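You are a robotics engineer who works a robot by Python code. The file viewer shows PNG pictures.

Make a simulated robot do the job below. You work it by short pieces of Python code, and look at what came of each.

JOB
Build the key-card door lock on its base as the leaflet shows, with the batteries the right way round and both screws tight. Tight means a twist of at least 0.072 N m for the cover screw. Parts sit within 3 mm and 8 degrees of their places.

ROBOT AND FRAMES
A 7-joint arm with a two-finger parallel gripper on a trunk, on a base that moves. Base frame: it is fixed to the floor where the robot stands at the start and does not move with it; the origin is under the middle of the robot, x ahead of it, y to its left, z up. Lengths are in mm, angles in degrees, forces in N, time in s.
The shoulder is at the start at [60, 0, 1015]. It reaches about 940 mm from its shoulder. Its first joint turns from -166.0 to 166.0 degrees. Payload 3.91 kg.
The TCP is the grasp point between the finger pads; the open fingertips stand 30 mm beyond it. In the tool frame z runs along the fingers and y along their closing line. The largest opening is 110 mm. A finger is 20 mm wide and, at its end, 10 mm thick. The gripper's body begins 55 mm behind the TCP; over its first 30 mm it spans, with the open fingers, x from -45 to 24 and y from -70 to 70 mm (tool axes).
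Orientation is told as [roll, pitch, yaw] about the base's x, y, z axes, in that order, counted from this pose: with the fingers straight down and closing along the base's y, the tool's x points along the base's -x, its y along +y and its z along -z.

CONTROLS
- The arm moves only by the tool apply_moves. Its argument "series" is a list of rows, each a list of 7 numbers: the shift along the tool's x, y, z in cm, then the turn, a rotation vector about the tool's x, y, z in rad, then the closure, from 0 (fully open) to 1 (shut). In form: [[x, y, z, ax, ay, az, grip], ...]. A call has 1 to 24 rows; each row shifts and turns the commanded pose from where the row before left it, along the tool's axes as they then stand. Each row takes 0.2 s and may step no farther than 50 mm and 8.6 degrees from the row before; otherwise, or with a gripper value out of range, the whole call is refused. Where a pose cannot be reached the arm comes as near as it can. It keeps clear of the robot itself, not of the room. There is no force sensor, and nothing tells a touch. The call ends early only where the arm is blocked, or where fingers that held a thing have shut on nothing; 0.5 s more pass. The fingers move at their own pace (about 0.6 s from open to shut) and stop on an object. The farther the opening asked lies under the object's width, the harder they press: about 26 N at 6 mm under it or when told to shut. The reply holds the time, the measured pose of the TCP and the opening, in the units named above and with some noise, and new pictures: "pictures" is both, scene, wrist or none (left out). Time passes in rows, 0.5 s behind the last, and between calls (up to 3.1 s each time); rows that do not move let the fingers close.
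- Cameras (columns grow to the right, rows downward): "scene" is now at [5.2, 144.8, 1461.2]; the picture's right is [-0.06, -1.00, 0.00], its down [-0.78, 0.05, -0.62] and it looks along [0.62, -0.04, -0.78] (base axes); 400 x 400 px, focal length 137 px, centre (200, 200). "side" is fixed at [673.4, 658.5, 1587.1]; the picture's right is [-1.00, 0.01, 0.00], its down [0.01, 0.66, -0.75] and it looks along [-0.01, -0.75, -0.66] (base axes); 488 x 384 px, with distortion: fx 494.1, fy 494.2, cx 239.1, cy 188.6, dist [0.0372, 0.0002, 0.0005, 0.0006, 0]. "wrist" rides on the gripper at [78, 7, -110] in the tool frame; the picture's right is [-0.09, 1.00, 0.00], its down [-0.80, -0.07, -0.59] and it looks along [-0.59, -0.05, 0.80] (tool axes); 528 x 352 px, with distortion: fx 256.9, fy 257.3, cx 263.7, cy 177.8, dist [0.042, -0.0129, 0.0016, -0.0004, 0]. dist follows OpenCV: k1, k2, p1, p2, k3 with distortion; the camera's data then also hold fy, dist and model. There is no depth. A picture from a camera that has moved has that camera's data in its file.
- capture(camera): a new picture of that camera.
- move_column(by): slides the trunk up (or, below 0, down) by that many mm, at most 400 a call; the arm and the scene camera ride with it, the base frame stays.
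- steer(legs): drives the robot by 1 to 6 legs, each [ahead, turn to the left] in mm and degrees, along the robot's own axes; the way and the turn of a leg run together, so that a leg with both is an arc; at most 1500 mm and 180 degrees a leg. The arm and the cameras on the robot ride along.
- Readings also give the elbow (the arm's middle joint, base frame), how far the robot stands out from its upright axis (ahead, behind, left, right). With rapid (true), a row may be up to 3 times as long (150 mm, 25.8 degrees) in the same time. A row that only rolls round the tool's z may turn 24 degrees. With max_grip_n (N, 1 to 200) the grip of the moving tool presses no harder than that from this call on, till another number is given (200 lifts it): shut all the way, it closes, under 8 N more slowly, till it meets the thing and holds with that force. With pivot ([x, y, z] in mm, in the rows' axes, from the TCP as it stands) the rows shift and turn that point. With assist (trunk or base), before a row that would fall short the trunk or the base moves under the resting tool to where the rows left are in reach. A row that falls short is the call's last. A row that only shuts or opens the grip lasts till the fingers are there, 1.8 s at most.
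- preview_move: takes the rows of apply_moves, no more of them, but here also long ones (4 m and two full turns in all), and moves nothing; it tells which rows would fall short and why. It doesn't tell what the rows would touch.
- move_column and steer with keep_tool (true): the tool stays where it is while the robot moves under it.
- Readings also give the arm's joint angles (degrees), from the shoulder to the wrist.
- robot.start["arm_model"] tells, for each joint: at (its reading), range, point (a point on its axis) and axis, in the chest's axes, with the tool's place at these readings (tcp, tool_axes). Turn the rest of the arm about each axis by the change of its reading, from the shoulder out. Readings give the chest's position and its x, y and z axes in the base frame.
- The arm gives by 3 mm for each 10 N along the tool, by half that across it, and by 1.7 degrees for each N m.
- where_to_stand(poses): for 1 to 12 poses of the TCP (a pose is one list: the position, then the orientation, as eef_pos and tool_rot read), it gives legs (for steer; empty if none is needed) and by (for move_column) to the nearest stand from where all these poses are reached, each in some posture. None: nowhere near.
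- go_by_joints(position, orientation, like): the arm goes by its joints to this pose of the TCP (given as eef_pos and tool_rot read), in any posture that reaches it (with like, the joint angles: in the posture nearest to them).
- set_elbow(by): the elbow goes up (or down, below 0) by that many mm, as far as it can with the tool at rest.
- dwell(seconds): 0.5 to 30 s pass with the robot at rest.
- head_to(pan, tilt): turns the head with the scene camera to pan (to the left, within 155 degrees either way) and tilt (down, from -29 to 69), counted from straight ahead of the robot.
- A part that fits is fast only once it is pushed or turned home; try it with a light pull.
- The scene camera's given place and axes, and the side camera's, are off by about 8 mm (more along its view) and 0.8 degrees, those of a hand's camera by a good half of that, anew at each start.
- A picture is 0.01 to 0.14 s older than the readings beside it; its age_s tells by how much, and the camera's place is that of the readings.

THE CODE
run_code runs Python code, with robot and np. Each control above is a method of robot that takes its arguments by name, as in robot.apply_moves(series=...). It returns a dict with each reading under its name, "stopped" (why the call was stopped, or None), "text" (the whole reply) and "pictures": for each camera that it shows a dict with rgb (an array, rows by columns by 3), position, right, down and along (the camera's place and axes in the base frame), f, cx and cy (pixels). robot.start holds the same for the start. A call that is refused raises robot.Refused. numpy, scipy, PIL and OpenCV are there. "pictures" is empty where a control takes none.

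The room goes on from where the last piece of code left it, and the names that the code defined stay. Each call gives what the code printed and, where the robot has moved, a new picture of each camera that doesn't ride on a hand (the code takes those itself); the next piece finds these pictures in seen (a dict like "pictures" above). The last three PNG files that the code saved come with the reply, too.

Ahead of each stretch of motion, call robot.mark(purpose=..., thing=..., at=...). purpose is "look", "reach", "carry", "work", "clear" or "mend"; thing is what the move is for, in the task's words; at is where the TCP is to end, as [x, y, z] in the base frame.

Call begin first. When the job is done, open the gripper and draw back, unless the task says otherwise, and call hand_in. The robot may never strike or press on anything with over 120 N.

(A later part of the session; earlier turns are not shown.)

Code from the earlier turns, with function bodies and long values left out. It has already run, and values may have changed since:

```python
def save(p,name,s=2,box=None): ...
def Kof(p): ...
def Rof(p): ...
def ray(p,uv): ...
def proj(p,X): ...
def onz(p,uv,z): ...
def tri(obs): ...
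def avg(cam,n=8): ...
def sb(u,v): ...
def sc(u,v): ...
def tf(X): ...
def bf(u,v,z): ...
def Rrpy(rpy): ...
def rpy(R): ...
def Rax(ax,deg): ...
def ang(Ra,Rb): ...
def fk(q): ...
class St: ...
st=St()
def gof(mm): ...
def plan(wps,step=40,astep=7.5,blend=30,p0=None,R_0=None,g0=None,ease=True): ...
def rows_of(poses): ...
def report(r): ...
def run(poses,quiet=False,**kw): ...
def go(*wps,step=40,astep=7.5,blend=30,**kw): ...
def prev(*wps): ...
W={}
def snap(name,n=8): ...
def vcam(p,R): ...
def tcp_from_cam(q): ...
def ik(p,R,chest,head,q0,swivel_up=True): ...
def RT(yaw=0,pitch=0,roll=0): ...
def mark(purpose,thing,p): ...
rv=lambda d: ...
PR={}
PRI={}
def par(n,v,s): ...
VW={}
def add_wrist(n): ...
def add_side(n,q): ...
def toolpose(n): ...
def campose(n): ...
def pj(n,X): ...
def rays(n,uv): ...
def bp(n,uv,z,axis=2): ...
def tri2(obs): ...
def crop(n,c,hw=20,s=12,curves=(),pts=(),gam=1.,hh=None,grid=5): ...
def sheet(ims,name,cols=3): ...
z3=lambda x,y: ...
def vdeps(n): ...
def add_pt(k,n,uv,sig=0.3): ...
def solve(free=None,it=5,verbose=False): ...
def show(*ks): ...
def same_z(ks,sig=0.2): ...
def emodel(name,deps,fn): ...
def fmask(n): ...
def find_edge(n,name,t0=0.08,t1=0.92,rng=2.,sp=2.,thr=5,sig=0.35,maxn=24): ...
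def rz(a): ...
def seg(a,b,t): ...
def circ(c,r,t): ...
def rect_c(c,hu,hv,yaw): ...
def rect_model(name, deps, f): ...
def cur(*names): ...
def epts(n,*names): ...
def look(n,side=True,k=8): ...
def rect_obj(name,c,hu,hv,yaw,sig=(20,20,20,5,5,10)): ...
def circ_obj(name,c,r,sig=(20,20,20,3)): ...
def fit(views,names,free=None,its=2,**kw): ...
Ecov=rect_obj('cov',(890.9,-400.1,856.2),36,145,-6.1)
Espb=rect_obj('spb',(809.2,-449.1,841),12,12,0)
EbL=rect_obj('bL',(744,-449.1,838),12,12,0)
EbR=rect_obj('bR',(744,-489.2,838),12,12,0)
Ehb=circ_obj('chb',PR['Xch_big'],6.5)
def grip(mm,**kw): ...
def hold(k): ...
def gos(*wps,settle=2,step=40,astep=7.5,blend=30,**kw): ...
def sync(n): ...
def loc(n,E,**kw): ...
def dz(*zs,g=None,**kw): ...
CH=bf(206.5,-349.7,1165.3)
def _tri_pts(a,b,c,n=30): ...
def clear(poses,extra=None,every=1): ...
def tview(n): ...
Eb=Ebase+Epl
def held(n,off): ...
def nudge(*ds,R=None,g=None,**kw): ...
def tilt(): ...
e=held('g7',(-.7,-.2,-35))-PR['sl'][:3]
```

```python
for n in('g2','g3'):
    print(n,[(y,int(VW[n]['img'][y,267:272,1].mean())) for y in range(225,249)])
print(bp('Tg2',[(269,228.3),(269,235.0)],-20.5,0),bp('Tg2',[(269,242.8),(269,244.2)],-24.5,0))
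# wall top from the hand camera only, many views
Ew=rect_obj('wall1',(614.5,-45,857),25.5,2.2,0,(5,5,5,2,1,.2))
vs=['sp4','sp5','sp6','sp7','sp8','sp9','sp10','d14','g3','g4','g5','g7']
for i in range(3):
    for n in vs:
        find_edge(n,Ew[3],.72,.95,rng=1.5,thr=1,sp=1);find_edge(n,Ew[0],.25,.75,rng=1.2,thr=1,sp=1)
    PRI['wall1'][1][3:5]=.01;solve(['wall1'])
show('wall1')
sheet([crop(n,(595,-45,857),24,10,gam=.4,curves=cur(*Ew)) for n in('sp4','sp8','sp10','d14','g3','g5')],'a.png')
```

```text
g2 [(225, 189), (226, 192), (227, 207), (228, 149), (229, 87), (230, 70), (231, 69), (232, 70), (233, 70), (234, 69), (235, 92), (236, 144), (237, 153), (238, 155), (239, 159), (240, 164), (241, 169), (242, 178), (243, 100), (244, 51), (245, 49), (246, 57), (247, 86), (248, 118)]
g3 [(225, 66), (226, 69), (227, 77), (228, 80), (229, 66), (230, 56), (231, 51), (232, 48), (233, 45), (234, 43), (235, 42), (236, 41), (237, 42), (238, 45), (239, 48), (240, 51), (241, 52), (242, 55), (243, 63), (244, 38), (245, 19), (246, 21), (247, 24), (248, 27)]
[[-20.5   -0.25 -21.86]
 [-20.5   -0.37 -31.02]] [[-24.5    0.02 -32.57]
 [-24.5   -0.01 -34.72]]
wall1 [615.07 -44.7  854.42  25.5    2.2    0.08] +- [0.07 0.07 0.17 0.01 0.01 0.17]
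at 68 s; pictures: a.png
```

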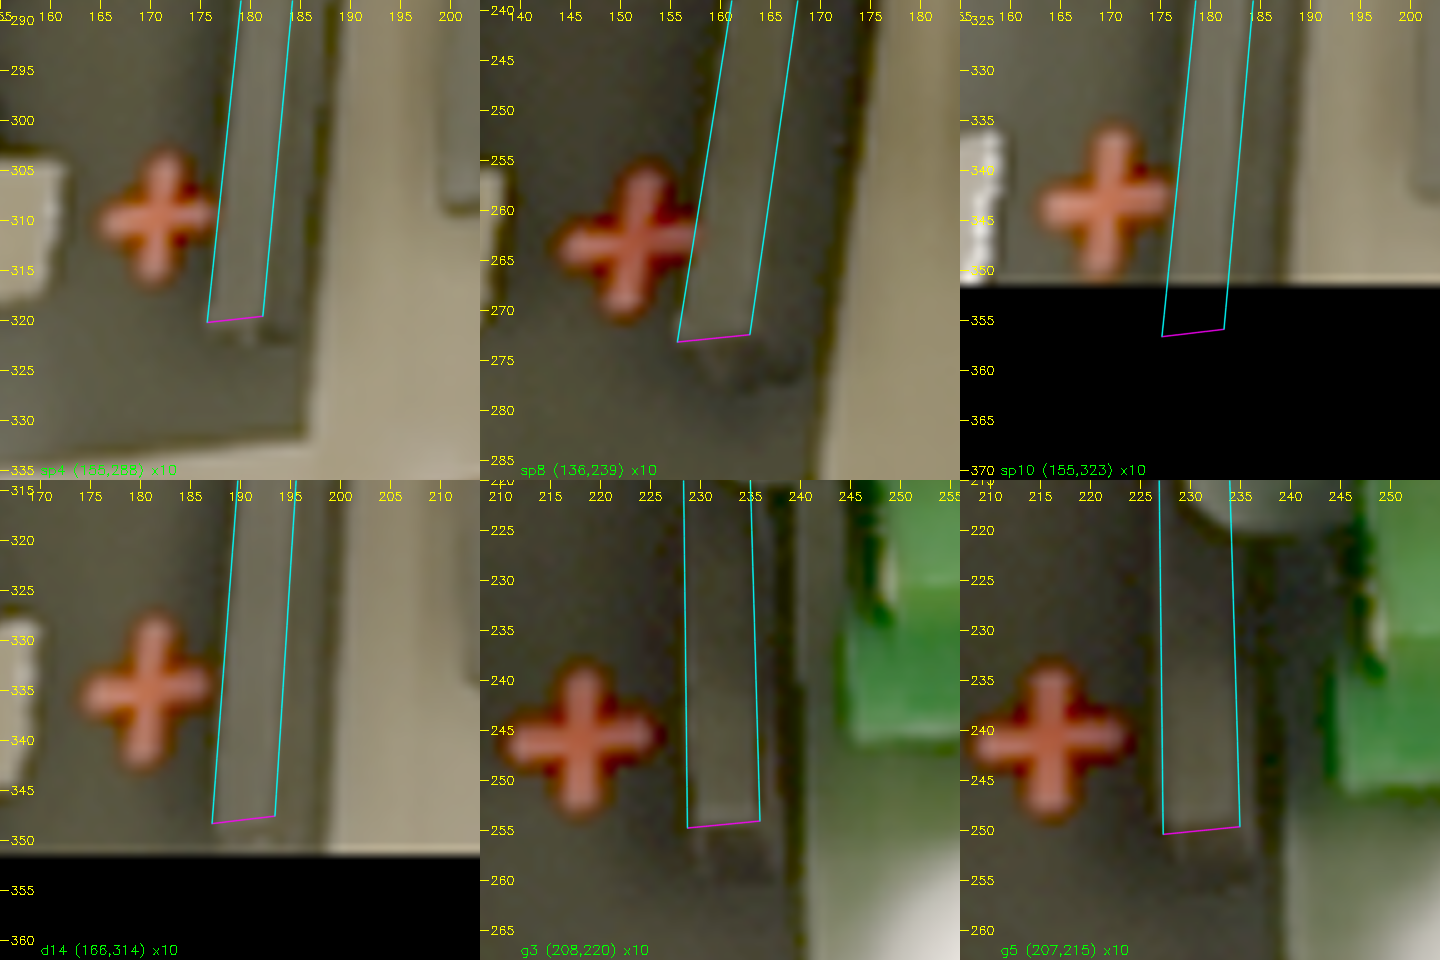

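```python
nudge((.4,.7,-3),(.2,.3,-4),(.3,.3,-4),(.3,.3,-4),(.2,.2,-3),(0,0,0))
p=loc('g8',Eb,side=False);e=held('g8',(-.7,-.2,-35))-PR['sl'][:3];print(e);tilt()
sheet([crop('g6',(274,215),60,7,gam=.7),crop('g8',(274,215),60,7,gam=.7)],'a.png')
```

```text
t 69.4 uvz [615.19 -67.15 889.9 ] err [-1.86 -1.   14.7 ] rot [0.8, 0.0, 10.0] aerr 0.80 open 21.2 q [-39.8, 44.7, -1.5, 115.3, 5.0, 19.8, 34.3] elb [ 492. -161. 1408.] chest [ 204.56 -351.56 1165.  ]  
g8 pose [615.38 -67.03 889.84] cmd [617.05 -66.15 875.2 ] diff [-1.67 -0.88 14.64] rpy [ 0.81 -0.02 -0.01] op 21.2
  vis [615.23 -67.26 889.55] vs cmd [-1.82 -1.11 14.35] rpy [ 0.66  0.08 -0.13] +- [0.06 0.17 0.05]
[0.15 0.46 1.84]
  tilt [-22. -16.]
at 69 s; pictures: scene, side, a.png
```

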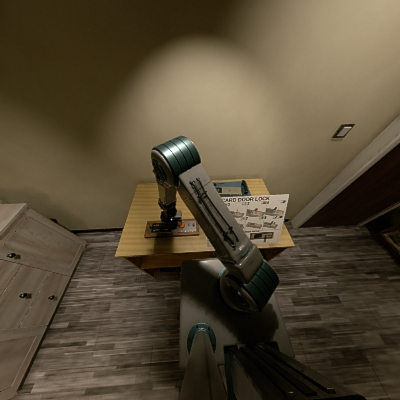

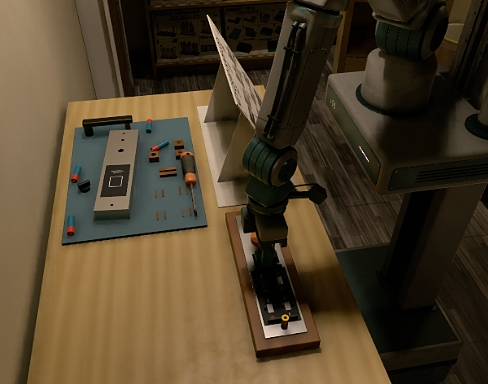

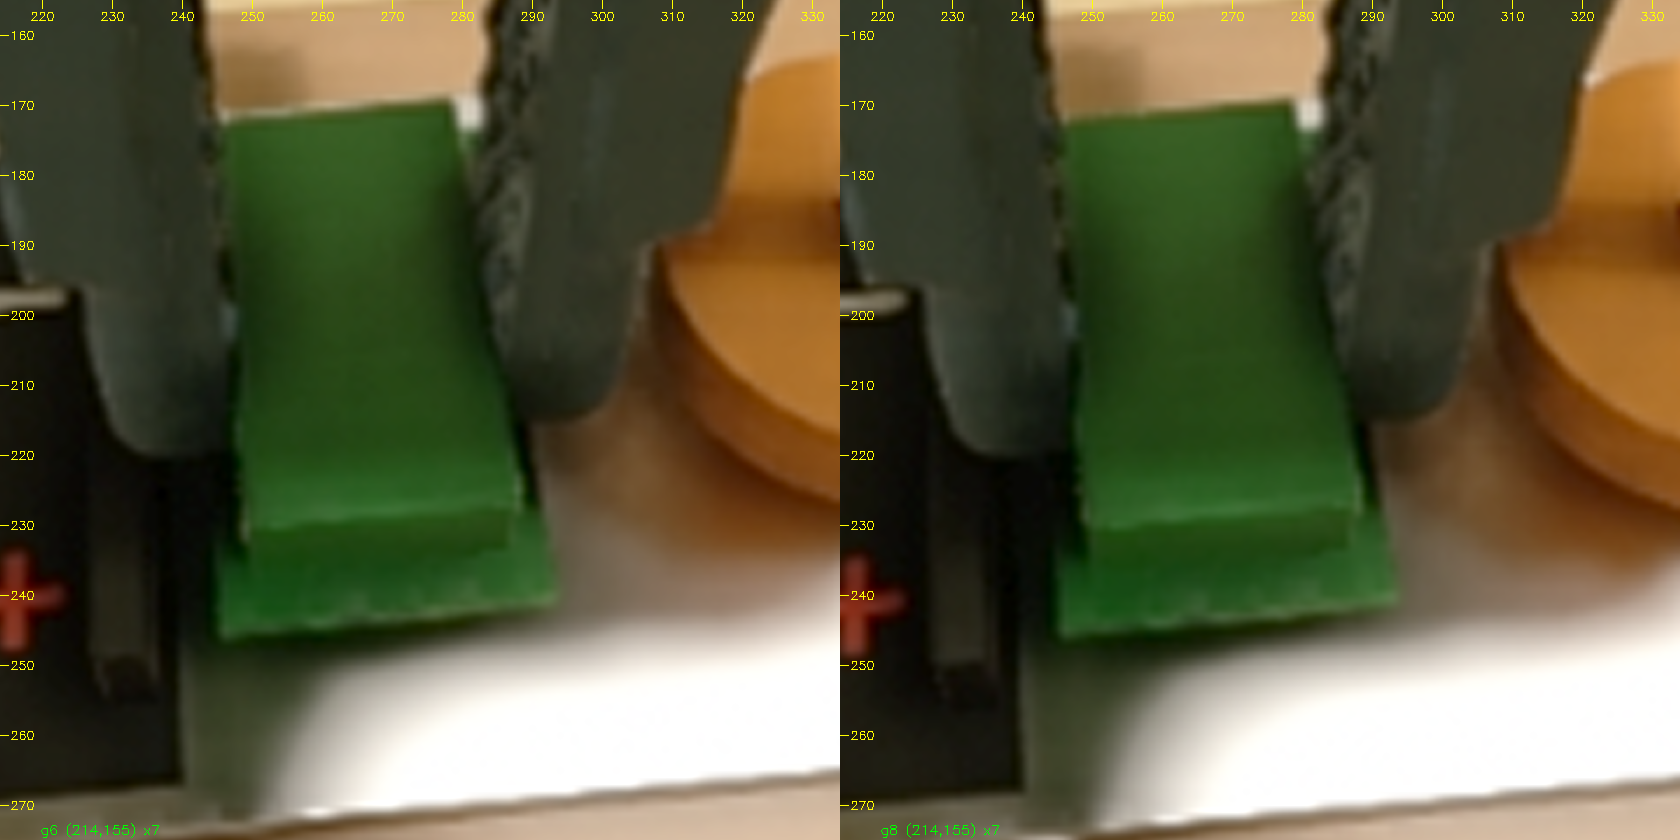

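```python
nudge((-.6,-.6,8),(-.4,-.4,5.5),(0,0,2.8),(0,0,0))
p=loc('g9',Eb,side=False);e=held('g9',(-.7,-.2,-35))-PR['sl'][:3];print(e);tilt()
def fkp(n):
    r=W[n]['rd'];M=np.array(r['chest axes']).T;return tf(CH+M@fk(r['joint angles'])[0])
for n in('sp2','sp3','sp5','sp8','d5','d9','g1','g2','g3','g4','g5','g7','g9'): print(n,'fk',fkp(n),'read',VW[n]['p'],'vis',toolpose(n)[0])
```

```text
t 70.3 uvz [615.16 -66.73 890.3 ] err [-0.89  0.42 -1.2 ] rot [0.0, -0.1, 9.7] aerr 0.32 open 21.2 q [-40.8, 44.2, -2.4, 115.7, 4.9, 20.2, 35.0] elb [ 487. -159. 1410.] chest [ 207.79 -349.39 1163.5 ]  
g9 pose [615.63 -67.32 890.17] cmd [616.05 -67.15 891.5 ] diff [-0.42 -0.17 -1.33] rpy [ 0.   -0.1  -0.22] op 21.2
  vis [615.43 -66.8  889.97] vs cmd [-0.62  0.35 -1.53] rpy [-0.1   0.06 -0.35] +- [0.05 0.18 0.05]
[0.37 0.45 2.26]
  tilt [4. 5.]
sp2 fk [ 806.97 -449.54  924.59] read [ 808.07 -449.43  924.88] vis [ 808.19 -449.83  924.3 ]
sp3 fk [ 810.12 -449.11  892.42] read [ 811.91 -449.59  890.84] vis [ 811.04 -449.76  891.42]
sp5 fk [ 612.97 -112.84  932.41] read [ 613.15 -113.67  931.23] vis [ 613.18 -113.7   931.62]
sp8 fk [ 617.08 -112.32  911.53] read [ 617.87 -113.03  911.17] vis [ 617.4  -113.6   911.25]
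d5 fk [ 764.68 -547.11  858.19] read [ 765.05 -546.25  858.64] vis [ 765.8  -546.79  858.06]
d9 fk [ 613.93 -112.61  890.43] read [ 613.17 -112.6   889.91] vis [ 613.21 -112.91  889.7 ]
g1 fk [ 777.3  -388.49  890.7 ] read [ 778.21 -388.51  889.45] vis [ 778.64 -390.14  889.13]
g2 fk [ 777.84 -388.73  869.7 ] read [ 779.33 -388.25  869.55] vis [ 779.68 -390.71  868.24]
g3 fk [612.93 -67.42 900.6 ] read [614.32 -67.54 900.65] vis [614.11 -67.15 900.61]
g4 fk [615.77 -67.21 895.43] read [616.38 -66.98 894.63] vis [616.   -66.87 894.77]
g5 fk [614.81 -66.89 891.04] read [615.   -67.14 890.78] vis [614.97 -67.02 890.35]
g7 fk [613.84 -67.18 893.63] read [614.36 -66.87 893.24] vis [614.63 -66.82 893.39]
g9 fk [613.93 -67.28 890.62] read [615.63 -67.32 890.17] vis [615.43 -66.8  889.97]
at 70 s; pictures: scene, side
```

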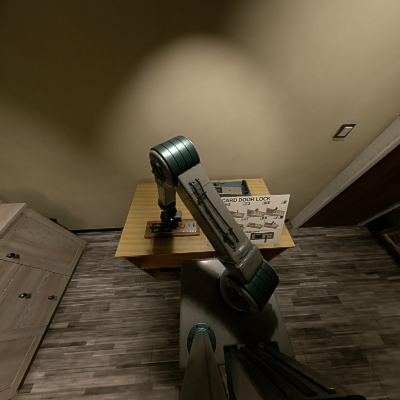

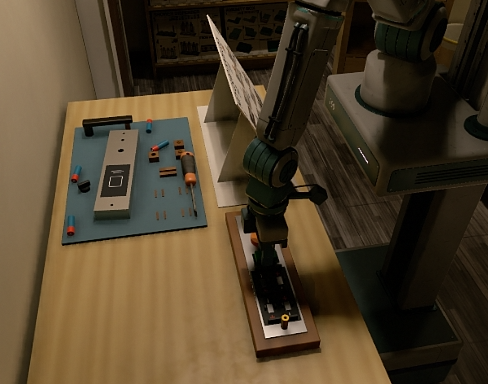

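```python
mark('clear','green board',bf(650,-60,950))
p0=st.p+bf(0,0,-2.2)
run([(p0,st.R,1.),(p0,st.R,gof(26.5))])
go((bf(616,-67,912),RT(),26.5,15),(bf(665,-50,950),RT(-38),40))
loc('g10',Eb)
sheet([crop('g10',(200,250),190,4,hh=100,gam=.6)],'a.png')
sheet([crop('sp4',(115,295),85,9,hh=50,gam=.5)],'b.png')
sheet([crop('g5',(130,225),110,7,hh=60,gam=.45)],'c.png')
```

```text
t 71.0 uvz [615.28 -66.05 890.4 ] err [-0.77  1.1   1.1 ] rot [-0.1, -0.1, 9.8] aerr 0.25 open 26.9 q [-40.9, 44.3, -2.5, 115.5, 4.8, 20.3, 35.0] elb [ 489. -156. 1411.] chest [ 207.21 -349.8  1164.  ]  
t 73.1 uvz [663.03 -51.52 950.9 ] err [-1.97 -1.52  0.9 ] rot [-0.3, 0.2, -28.1] aerr 0.37 open 38.9 q [-47.0, 41.2, -13.3, 106.8, 15.8, 34.1, 62.1] elb [ 461. -152. 1427.] chest [ 207.34 -349.62 1163.9 ]  
g10 pose [663.53 -51.24 950.78] cmd [665. -50. 950.] diff [-1.47 -1.24  0.78] rpy [ -0.28   0.13 -38.09] op 38.9
  vis [663.21 -50.68 950.4 ] vs cmd [-1.79 -0.68  0.4 ] rpy [ -0.24   0.09 -38.  ] +- [0.15 0.3  0.21]
at 73 s; pictures: scene, side, a.png, b.png, c.png
```

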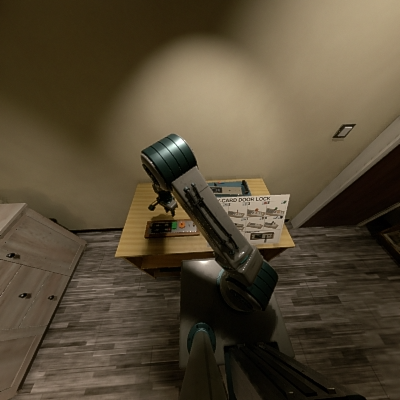

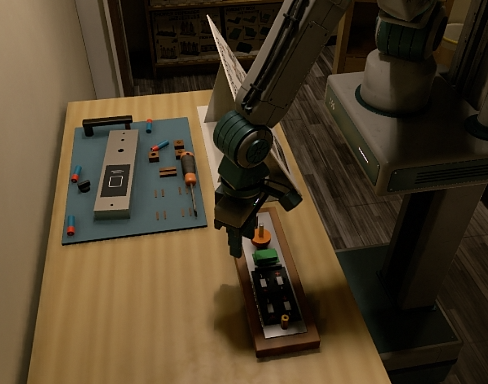

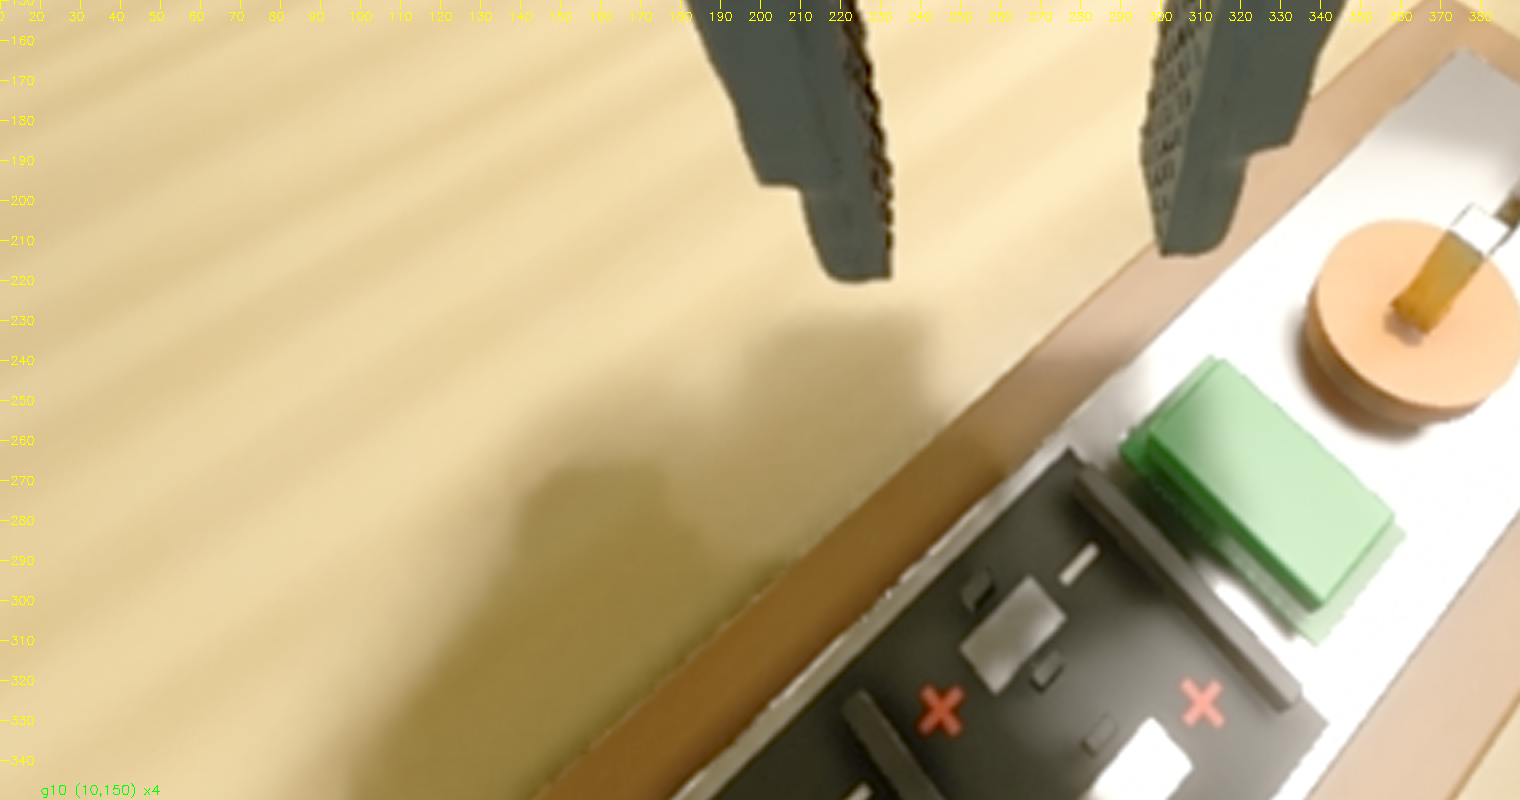

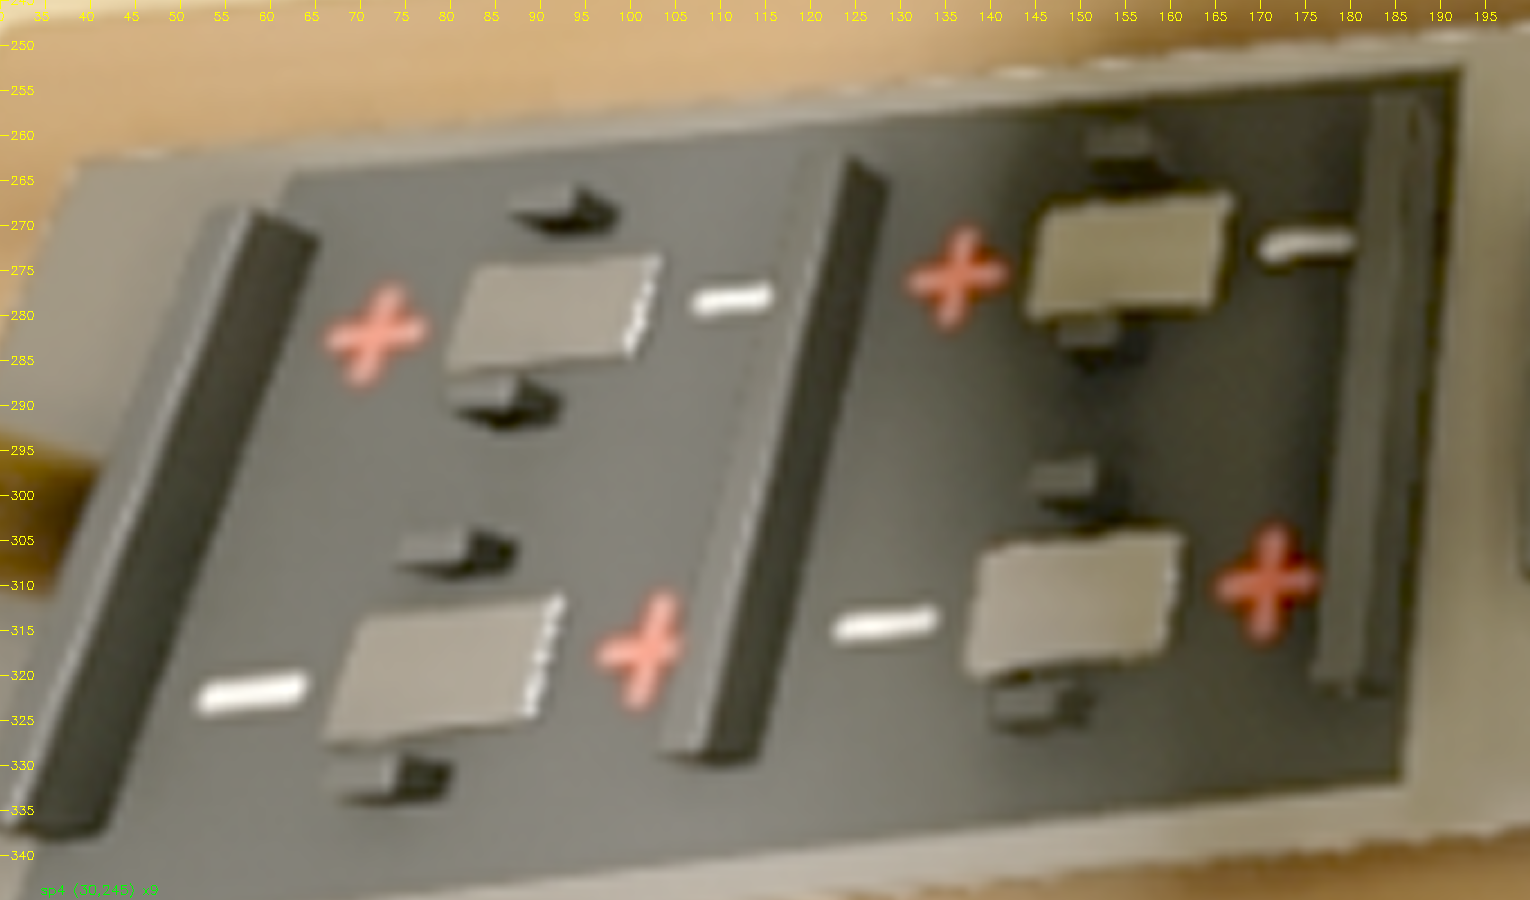

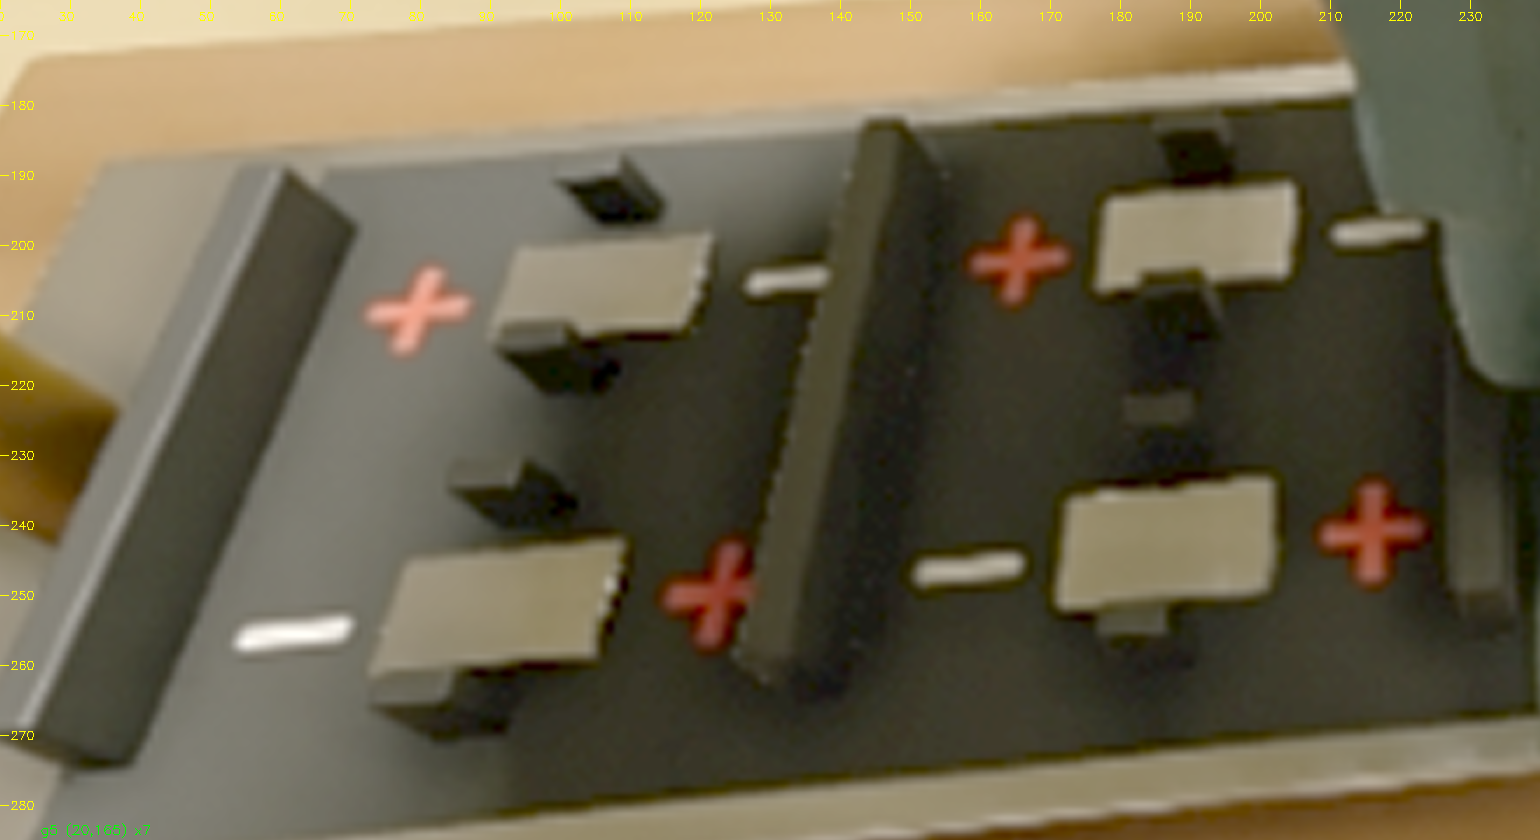

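```python
PO2={'pBL':{'sp4':(71.8,282.3),'g5':(79.7,209.3),'S0':(272.1,316.4)},
'pBR':{'sp4':(136.3,275.9),'g5':(165.5,202.2),'g10':(245,327.5),'d14':(141.5,295.1)},
'pFR':{'sp4':(170.9,309.8),'g5':(216.1,241),'g10':(310.6,325.6),'d14':(180.8,335.1),'g3':(218,245.8)},
'mFR':{'sp4':(128.5,314.3),'g5':(158.3,246.2)},
'mFL':{'sp4':(58,322),'g5':(61.9,255.6)},
'mBR':{'sp4':(175.3,272.1),'g5':(216.9,198),'g10':(279.5,291)},
'clipFR':{'sp4':(144,323.6),'g5':(181.8,253.7)},
'clipFR2':{'sp4':(148.2,298.2),'g5':(185.6,223.3),'g10':(284.8,333.3)},
'clipFL':{'sp4':(70.7,331),'g5':(78.7,263.3)},
'w2f':{'sp4':(109.3,328),'g5':(132.2,258.3)},
'w2b':{'sp4':(124.3,262.3),'g5':(148.8,182),'g10':(225.7,322.7)},
'w3b':{'sp4':(58.5,268),'g5':(61.2,188.7)},
'w3f':{'sp4':(32,336.3),'g5':(22.3,269.5)},
'w3b0':{'sp4':(65.7,271.5),'g5':(71.3,197.5)},
}
for k,o in PO2.items():
    X,r=tri2(o);print(k,X,r.round(1));par('X'+k,X,50)
    if k[0] in 'pm':
        for n,uv in o.items(): add_pt(k,n,uv)
Epad={}
for k,u,v in(('BR',630,-17),('FR',599.5,-17),('BL',630,39),('FL',599.5,39)):
    Epad[k]=rect_obj('pad'+k,(u,v,846.5),5.7,9.5,0)
    fit(['sp4','g5','g3','d14','sp5'],Epad[k],free=['pad'+k],rng=2,t0=.15,t1=.85);show('pad'+k)
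Eg2=rect_obj('gr2',(614.7,-67.2,866.5),19.8,10.7,0);fit(['g10','Sg10'],Eg2,free=['gr2'],rng=1.5,thr=3);show('gr2')
sheet([crop('g10',PR['gr2'][:3],45,9,gam=.7,curves=cur(*Eg2)),crop('Sg10',PR['gr2'][:3],15,27,gam=.6,curves=cur(*Eg2))],'a.png')
sheet([crop(n,c,20,10) for n,c in [('sp1',(815,-580,833)),('trav3',(815,-580,833)),('S0',(815,-580,833)),('sp1',(998,-427,833)),('trav3',(998,-427,833)),('S0',(998,-427,833)),('trav2',(998,-250,833)),('S0',(998,-250,833))]],'b.png',4)
```

```text
pBL [630.3   55.79 846.19] [ 0.1 -0.5 -0.1  0.4  0.  -0.2]
pBR [629.74  -0.41 847.03] [-0.2 -0.2  0.2  0.   0.1  0.3 -0.  -0.2]
pFR [598.87 -35.04 846.74] [-0.4 -0.1  0.4  0.1 -0.   0.6 -0.1 -0.3  0.4 -0.2]
mFR [599.09  -0.12 846.82] [-0.5 -0.2  0.4  0.2]
mFL [598.56  54.12 848.76] [-0. -0.  0.  0.]
mBR [629.85 -35.06 846.59] [-0.2 -0.2  0.3 -0.  -0.   0.3]
clipFR [589.98 -17.17 854.64] [-0.8 -0.4  0.6  0.3]
clipFR2 [608.2  -17.73 855.56] [-0.4 -0.5  0.2  0.3  0.1 -0. ]
clipFL [590.11  37.69 856.12] [-0.9 -0.1  0.6  0.1]
w2f [589.48   8.95 856.52] [-1.5 -0.5  1.   0.4]
w2b [639.36   7.67 858.72] [-0.5 -0.4  0.7 -0.1  0.   0.5]
w3b [639.47  62.78 858.81] [ 0.  0. -0. -0.]
w3f [588.78  63.57 859.27] [-1.1  0.1  0.8 -0.1]
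w3b0 [639.62  63.32 847.62] [ 0.2  0.  -0.2 -0. ]
padBR [629.85 -17.73 848.26   4.95   9.06  -0.54] +- [0.11 0.09 0.24 0.04 0.05 0.48]
padFR [598.9  -17.53 848.16   4.94   8.91  -0.13] +- [0.07 0.09 0.22 0.03 0.05 0.4 ]
padBL [629.67  37.59 848.72   4.79   8.98  -0.52] +- [0.1  0.15 0.23 0.04 0.05 0.49]
padFL [598.8   37.72 848.91   4.82   8.96  -0.28] +- [0.09 0.17 0.26 0.03 0.05 0.41]
gr2 [614.98 -68.6  866.01  20.25  10.71   0.19] +- [0.06 0.19 0.47 0.07 0.05 0.2 ]
at 73 s; pictures: a.png, b.png
```

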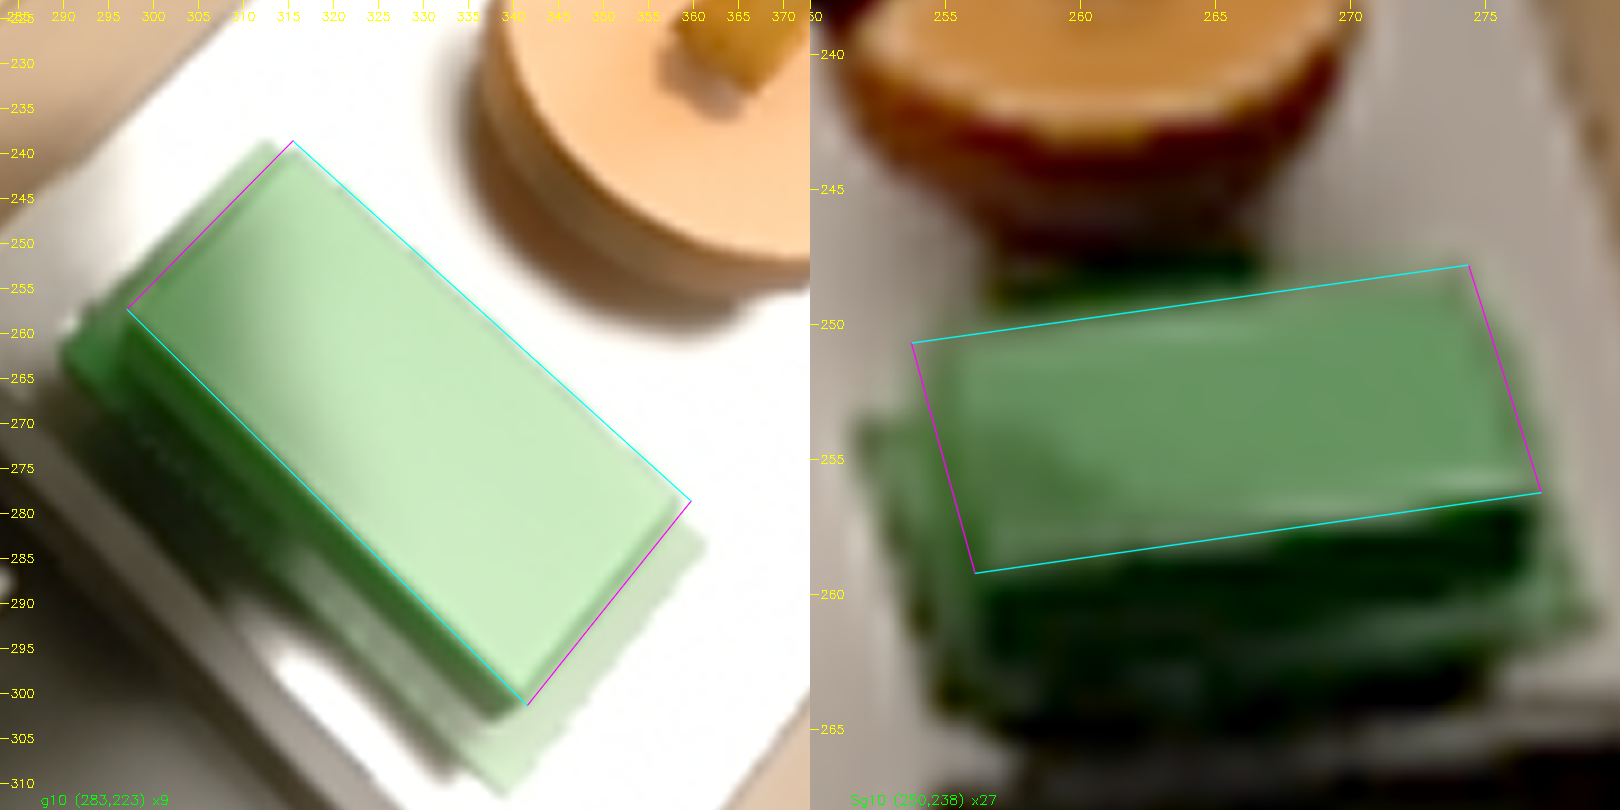

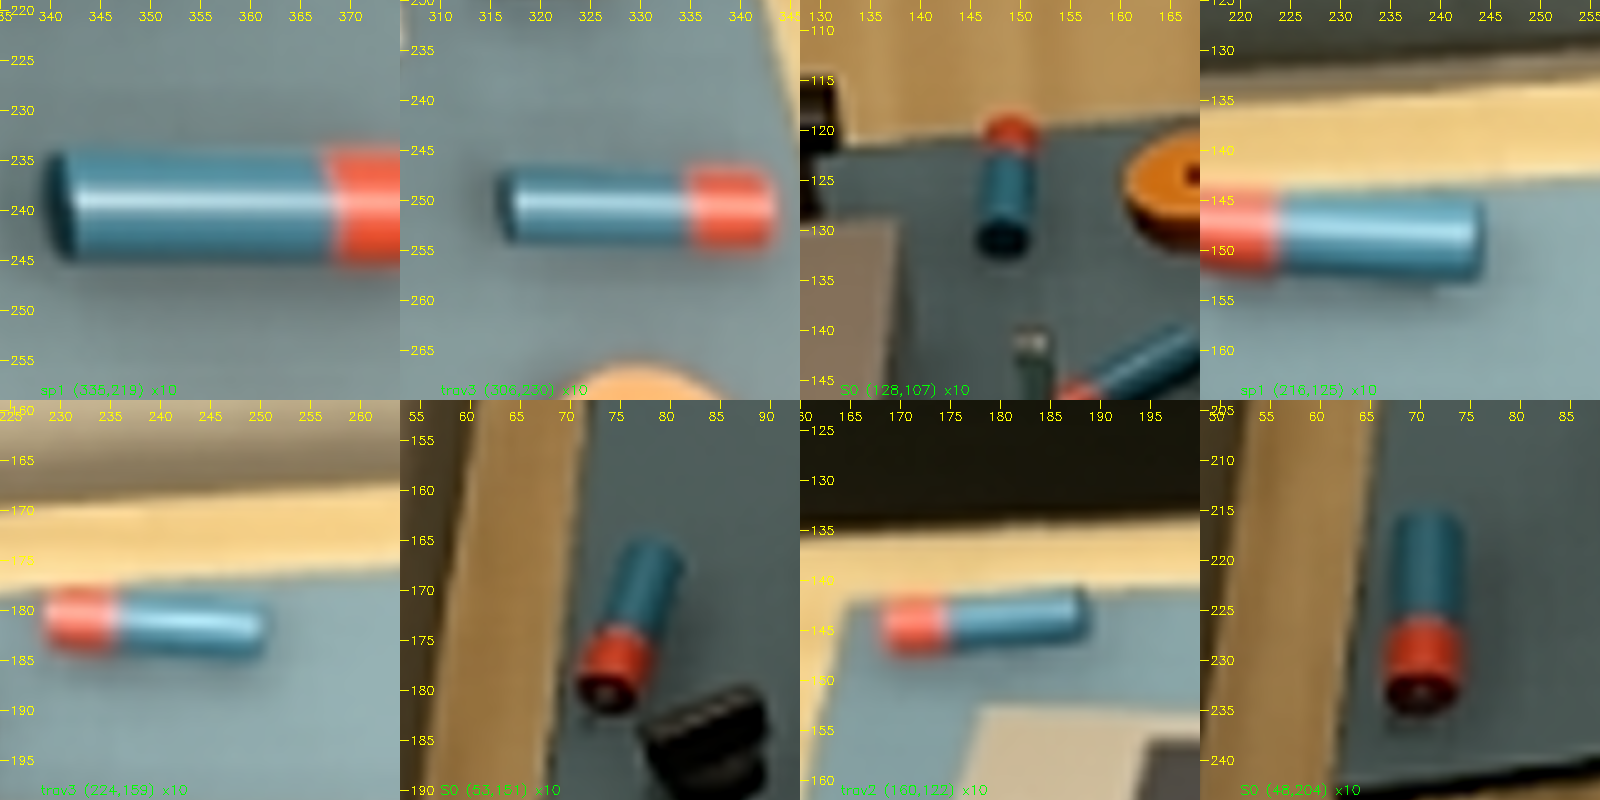

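```python
mark('work','green board',bf(615,-67.5,896))
ps=plan([(bf(622,-66,915),RT(-15),0),(bf(615.3,-67.5,898),RT(-10),0,12)],blend=15)
run(ps+[(bf(615.3,-67.5,894.5),RT(-10),1.)])
Eh=Epad['BR']+Epad['FR']+Epad['BL']+Epad['FL']
p=loc('g11',Eb+Eh,side=False);tilt()
nudge((.3,.3,-4),(.4,.3,-5),(0,0,0))
p=loc('g12',Eb+Eh,side=False);tilt()
```

```text
t 74.8 uvz [611.83 -68.89 897.8 ] err [-3.47 -1.39  3.3 ] rot [-0.1, -0.3, -0.1] aerr 0.33 open 0.0 q [-43.0, 43.2, -4.8, 116.2, 8.4, 20.9, 42.0] elb [ 475. -153. 1415.] chest [ 205.72 -350.75 1164.1 ]  
g11 pose [612.73 -68.55 897.63] cmd [615.3 -67.5 894.5] diff [-2.57 -1.05  3.13] rpy [ -0.13  -0.35 -10.06] op 0.0
  vis [613.14 -68.31 897.82] vs cmd [-2.16 -0.81  3.32] rpy [ -0.18  -0.26 -10.16] +- [0.05 0.07 0.05]
  tilt [-5. -4.]
t 75.5 uvz [611.83 -68.89 897.6 ] err [-4.17 -1.99 12.1 ] rot [0.0, -0.2, -0.1] aerr 0.22 open 0.0 q [-42.9, 43.5, -4.8, 115.8, 8.5, 21.1, 41.9] elb [ 479. -156. 1413.] chest [ 205.76 -351.67 1165.4 ]  
g12 pose [612.76 -68.55 897.46] cmd [616.  -66.9 885.5] diff [-3.24 -1.65 11.96] rpy [ -0.05  -0.29 -10.06] op 0.0
  vis [613.2  -68.34 897.61] vs cmd [-2.8  -1.44 12.11] rpy [ -0.11  -0.22 -10.17] +- [0.05 0.07 0.05]
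  tilt [-18. -17.]
at 76 s; pictures: scene, side
```

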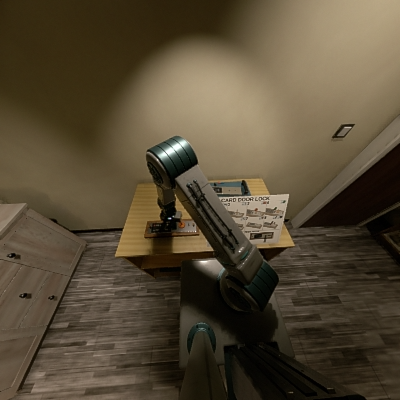

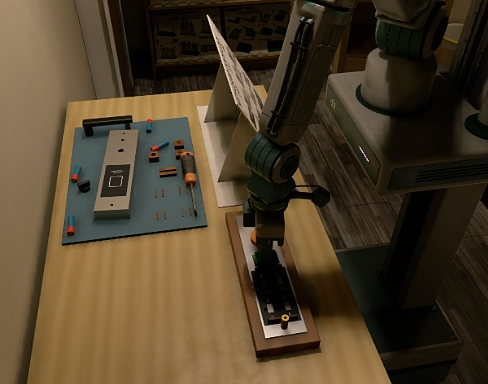

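```python
par('bs',[7.15,24.7,9],[.5,2,3])
def bat_axis(name): y,pt=np.radians(PR[name][3:5]); return np.array([np.cos(y)*np.cos(pt),np.sin(y)*np.cos(pt),np.sin(pt)])
def bat_obj(name,c,yaw,sz=.5,sp=.01): par(name,[*c,yaw,0],[20,20,sz,10,sp])
def bat_edges(name,n):
    def fr():
        c=PR[name][:3];a=bat_axis(name);o=campose(n)[0]-c;o=o-a*(o@a);d=np.linalg.norm(o);o/=d;return c,a,o,np.cross(a,o),d
    def side(t,s):
        c,a,o,b,d=fr();r,h,_=PR['bs'];k=r/d;return c+r*(k*o+s*np.sqrt(1-k*k)*b)+np.outer(2*t-1,a*h)
    def arc(t,w):
        c,a,o,b,d=fr();r,h,m=PR['bs'];x=(-h,m,h)[w];s=1
        if w!=1 and (campose(n)[0]-c-a*x)@a*np.sign(x)>0: s=-1
        th=np.pi*t;return c+a*x+r*(np.outer(np.cos(th),b)+s*np.outer(np.sin(th),o))
    ks=[name+n+k for k in('s0','s1','e0','m','e1')]
    for k,f in zip(ks,[lambda t:side(t,1),lambda t:side(t,-1),lambda t:arc(t,0),lambda t:arc(t,1),lambda t:arc(t,2)]): emodel(k,[name,'bs'],f)
    return ks
def bat_fit(name,views,free=None,which=range(5),its=3,rng=2):
    for i in range(its):
        for n in views:
            ks=bat_edges(name,n)
            for j in which: find_edge(n,ks[j],.12,.88,rng=rng if i==0 else 1.2,sp=1.5,thr=3)
        solve(free or [name])
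bat_obj('bA',bp('sp1',(360,239.5),833),-98);bat_obj('bB',(792.3,-491.5,833),35.6);bat_obj('bC',bp('sp1',(229.3,148.7),833),82);bat_obj('bD',bp('trav2',(178.5,144),833),90)
bat_fit('bB',['sp1','sp2','d2','sp3'],['bB','bs']);bat_fit('bA',['sp1','trav3','d2','S0'],['bA','bB','bs']);bat_fit('bC',['sp1','trav3','trav2','S0']);bat_fit('bD',['trav2','S0'])
show('bs','bA','bB','bC','bD')
sheet([crop(n,PR[b][:3],36 if n in('sp2','d2') else 18,6 if n in('sp2','d2') else 12,curves=cur(*bat_edges(b,n))) for b,n in [('bB','sp2'),('bB','d2'),('bA','d2'),('bA','S0'),('bC','sp1'),('bC','S0'),('bD','trav2'),('bD','S0')]],'b.png',4)
```

```text
bs [ 6.98 24.19  9.19] +- [0.02 0.04 0.05]
bA [ 813.89 -585.55  832.4   -95.55   -0.  ] +- [0.11 0.08 0.19 0.24 0.01]
bB [ 791.09 -491.25  833.02   35.93   -0.  ] +- [0.04 0.03 0.09 0.12 0.01]
bC [ 990.83 -416.95  832.78   80.87    0.  ] +- [0.22 0.14 0.26 0.56 0.01]
bD [ 992.37 -246.66  832.38   92.33    0.  ] +- [0.2  0.31 0.29 0.66 0.01]
at 76 s; pictures: b.png
```

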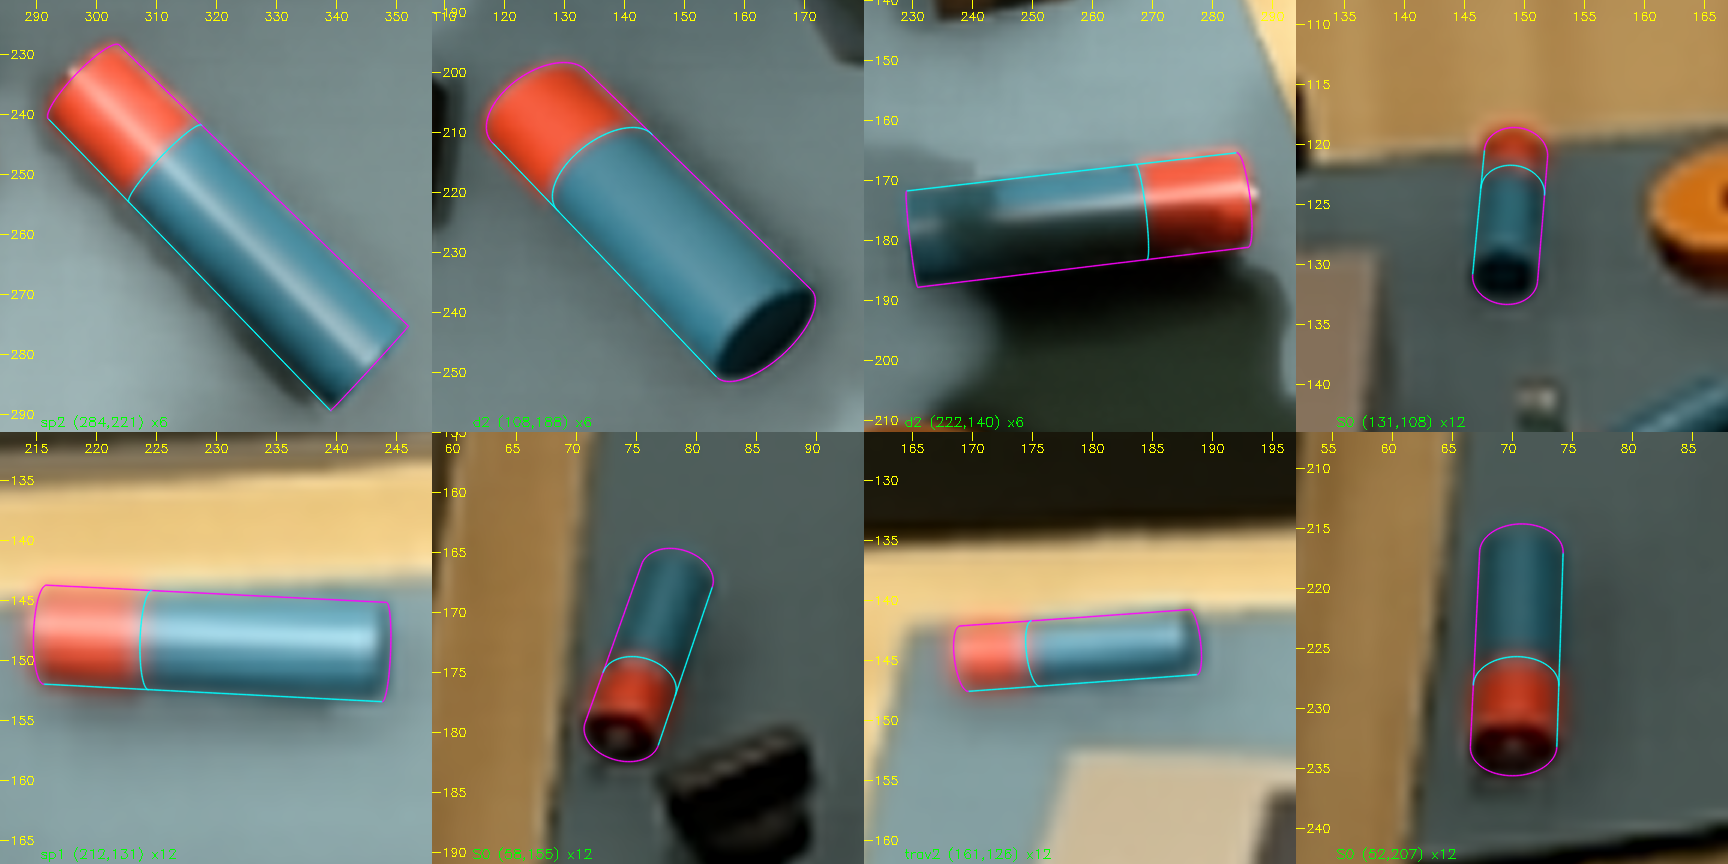

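```python
a=bat_axis('bB');pgB=PR['bB'][:3]-13.55*a;print(pgB)
mark('reach','battery',bf(*pgB[:2],859))
ps=plan([(bf(618,-67,925),RT(-8),10,25),(bf(700,-100,950),RT(0),24),(bf(790,-220,950),RT(12),24),(bf(785,-450,925),RT(34),24),(bf(*pgB[:2],882),RT(35.9),24,22)],blend=60);clear(ps,every=2)
run(ps+[ps[-1]])
Em3=Ecov[:1]+EbL+EbR+Espb+Ehb
p=loc('b1',Em3+bat_edges('bB','b1'))
sheet([crop('b1',(264,215),130,5,hh=80,curves=cur(*bat_edges('bB','b1'),*EbL,*EbR))],'a.png')
```

```text
[ 780.12 -499.2   833.02]
min clearance hand/wrist/arm [45. 88. 65.] ik err 0.0 q end [ 16.  52.  -0.  97.   0.  31. -52.] q7 -52.0 47.0 q6min 24.0 q4min 97.0
t 79.7 uvz [ 779.58 -499.06  881.6 ] err [-0.53  0.15 -0.4 ] rot [-0.1, 0.1, 46.0] aerr 0.17 open 24.1 q [22.0, 52.5, 7.7, 97.2, -12.1, 31.1, -42.6] elb [ 570. -463. 1367.] chest [ 205.99 -349.78 1164.6 ]  
b1 pose [ 779.89 -498.78  881.05] cmd [ 780.12 -499.2   882.  ] diff [-0.22  0.42 -0.95] rpy [-0.1   0.05 36.03] op 24.1
  vis [ 780.77 -498.94  879.44] vs cmd [ 0.65  0.26 -2.56] rpy [-0.1   0.01 36.01] +- [0.07 0.08 0.13]
at 80 s; pictures: scene, side, a.png
```

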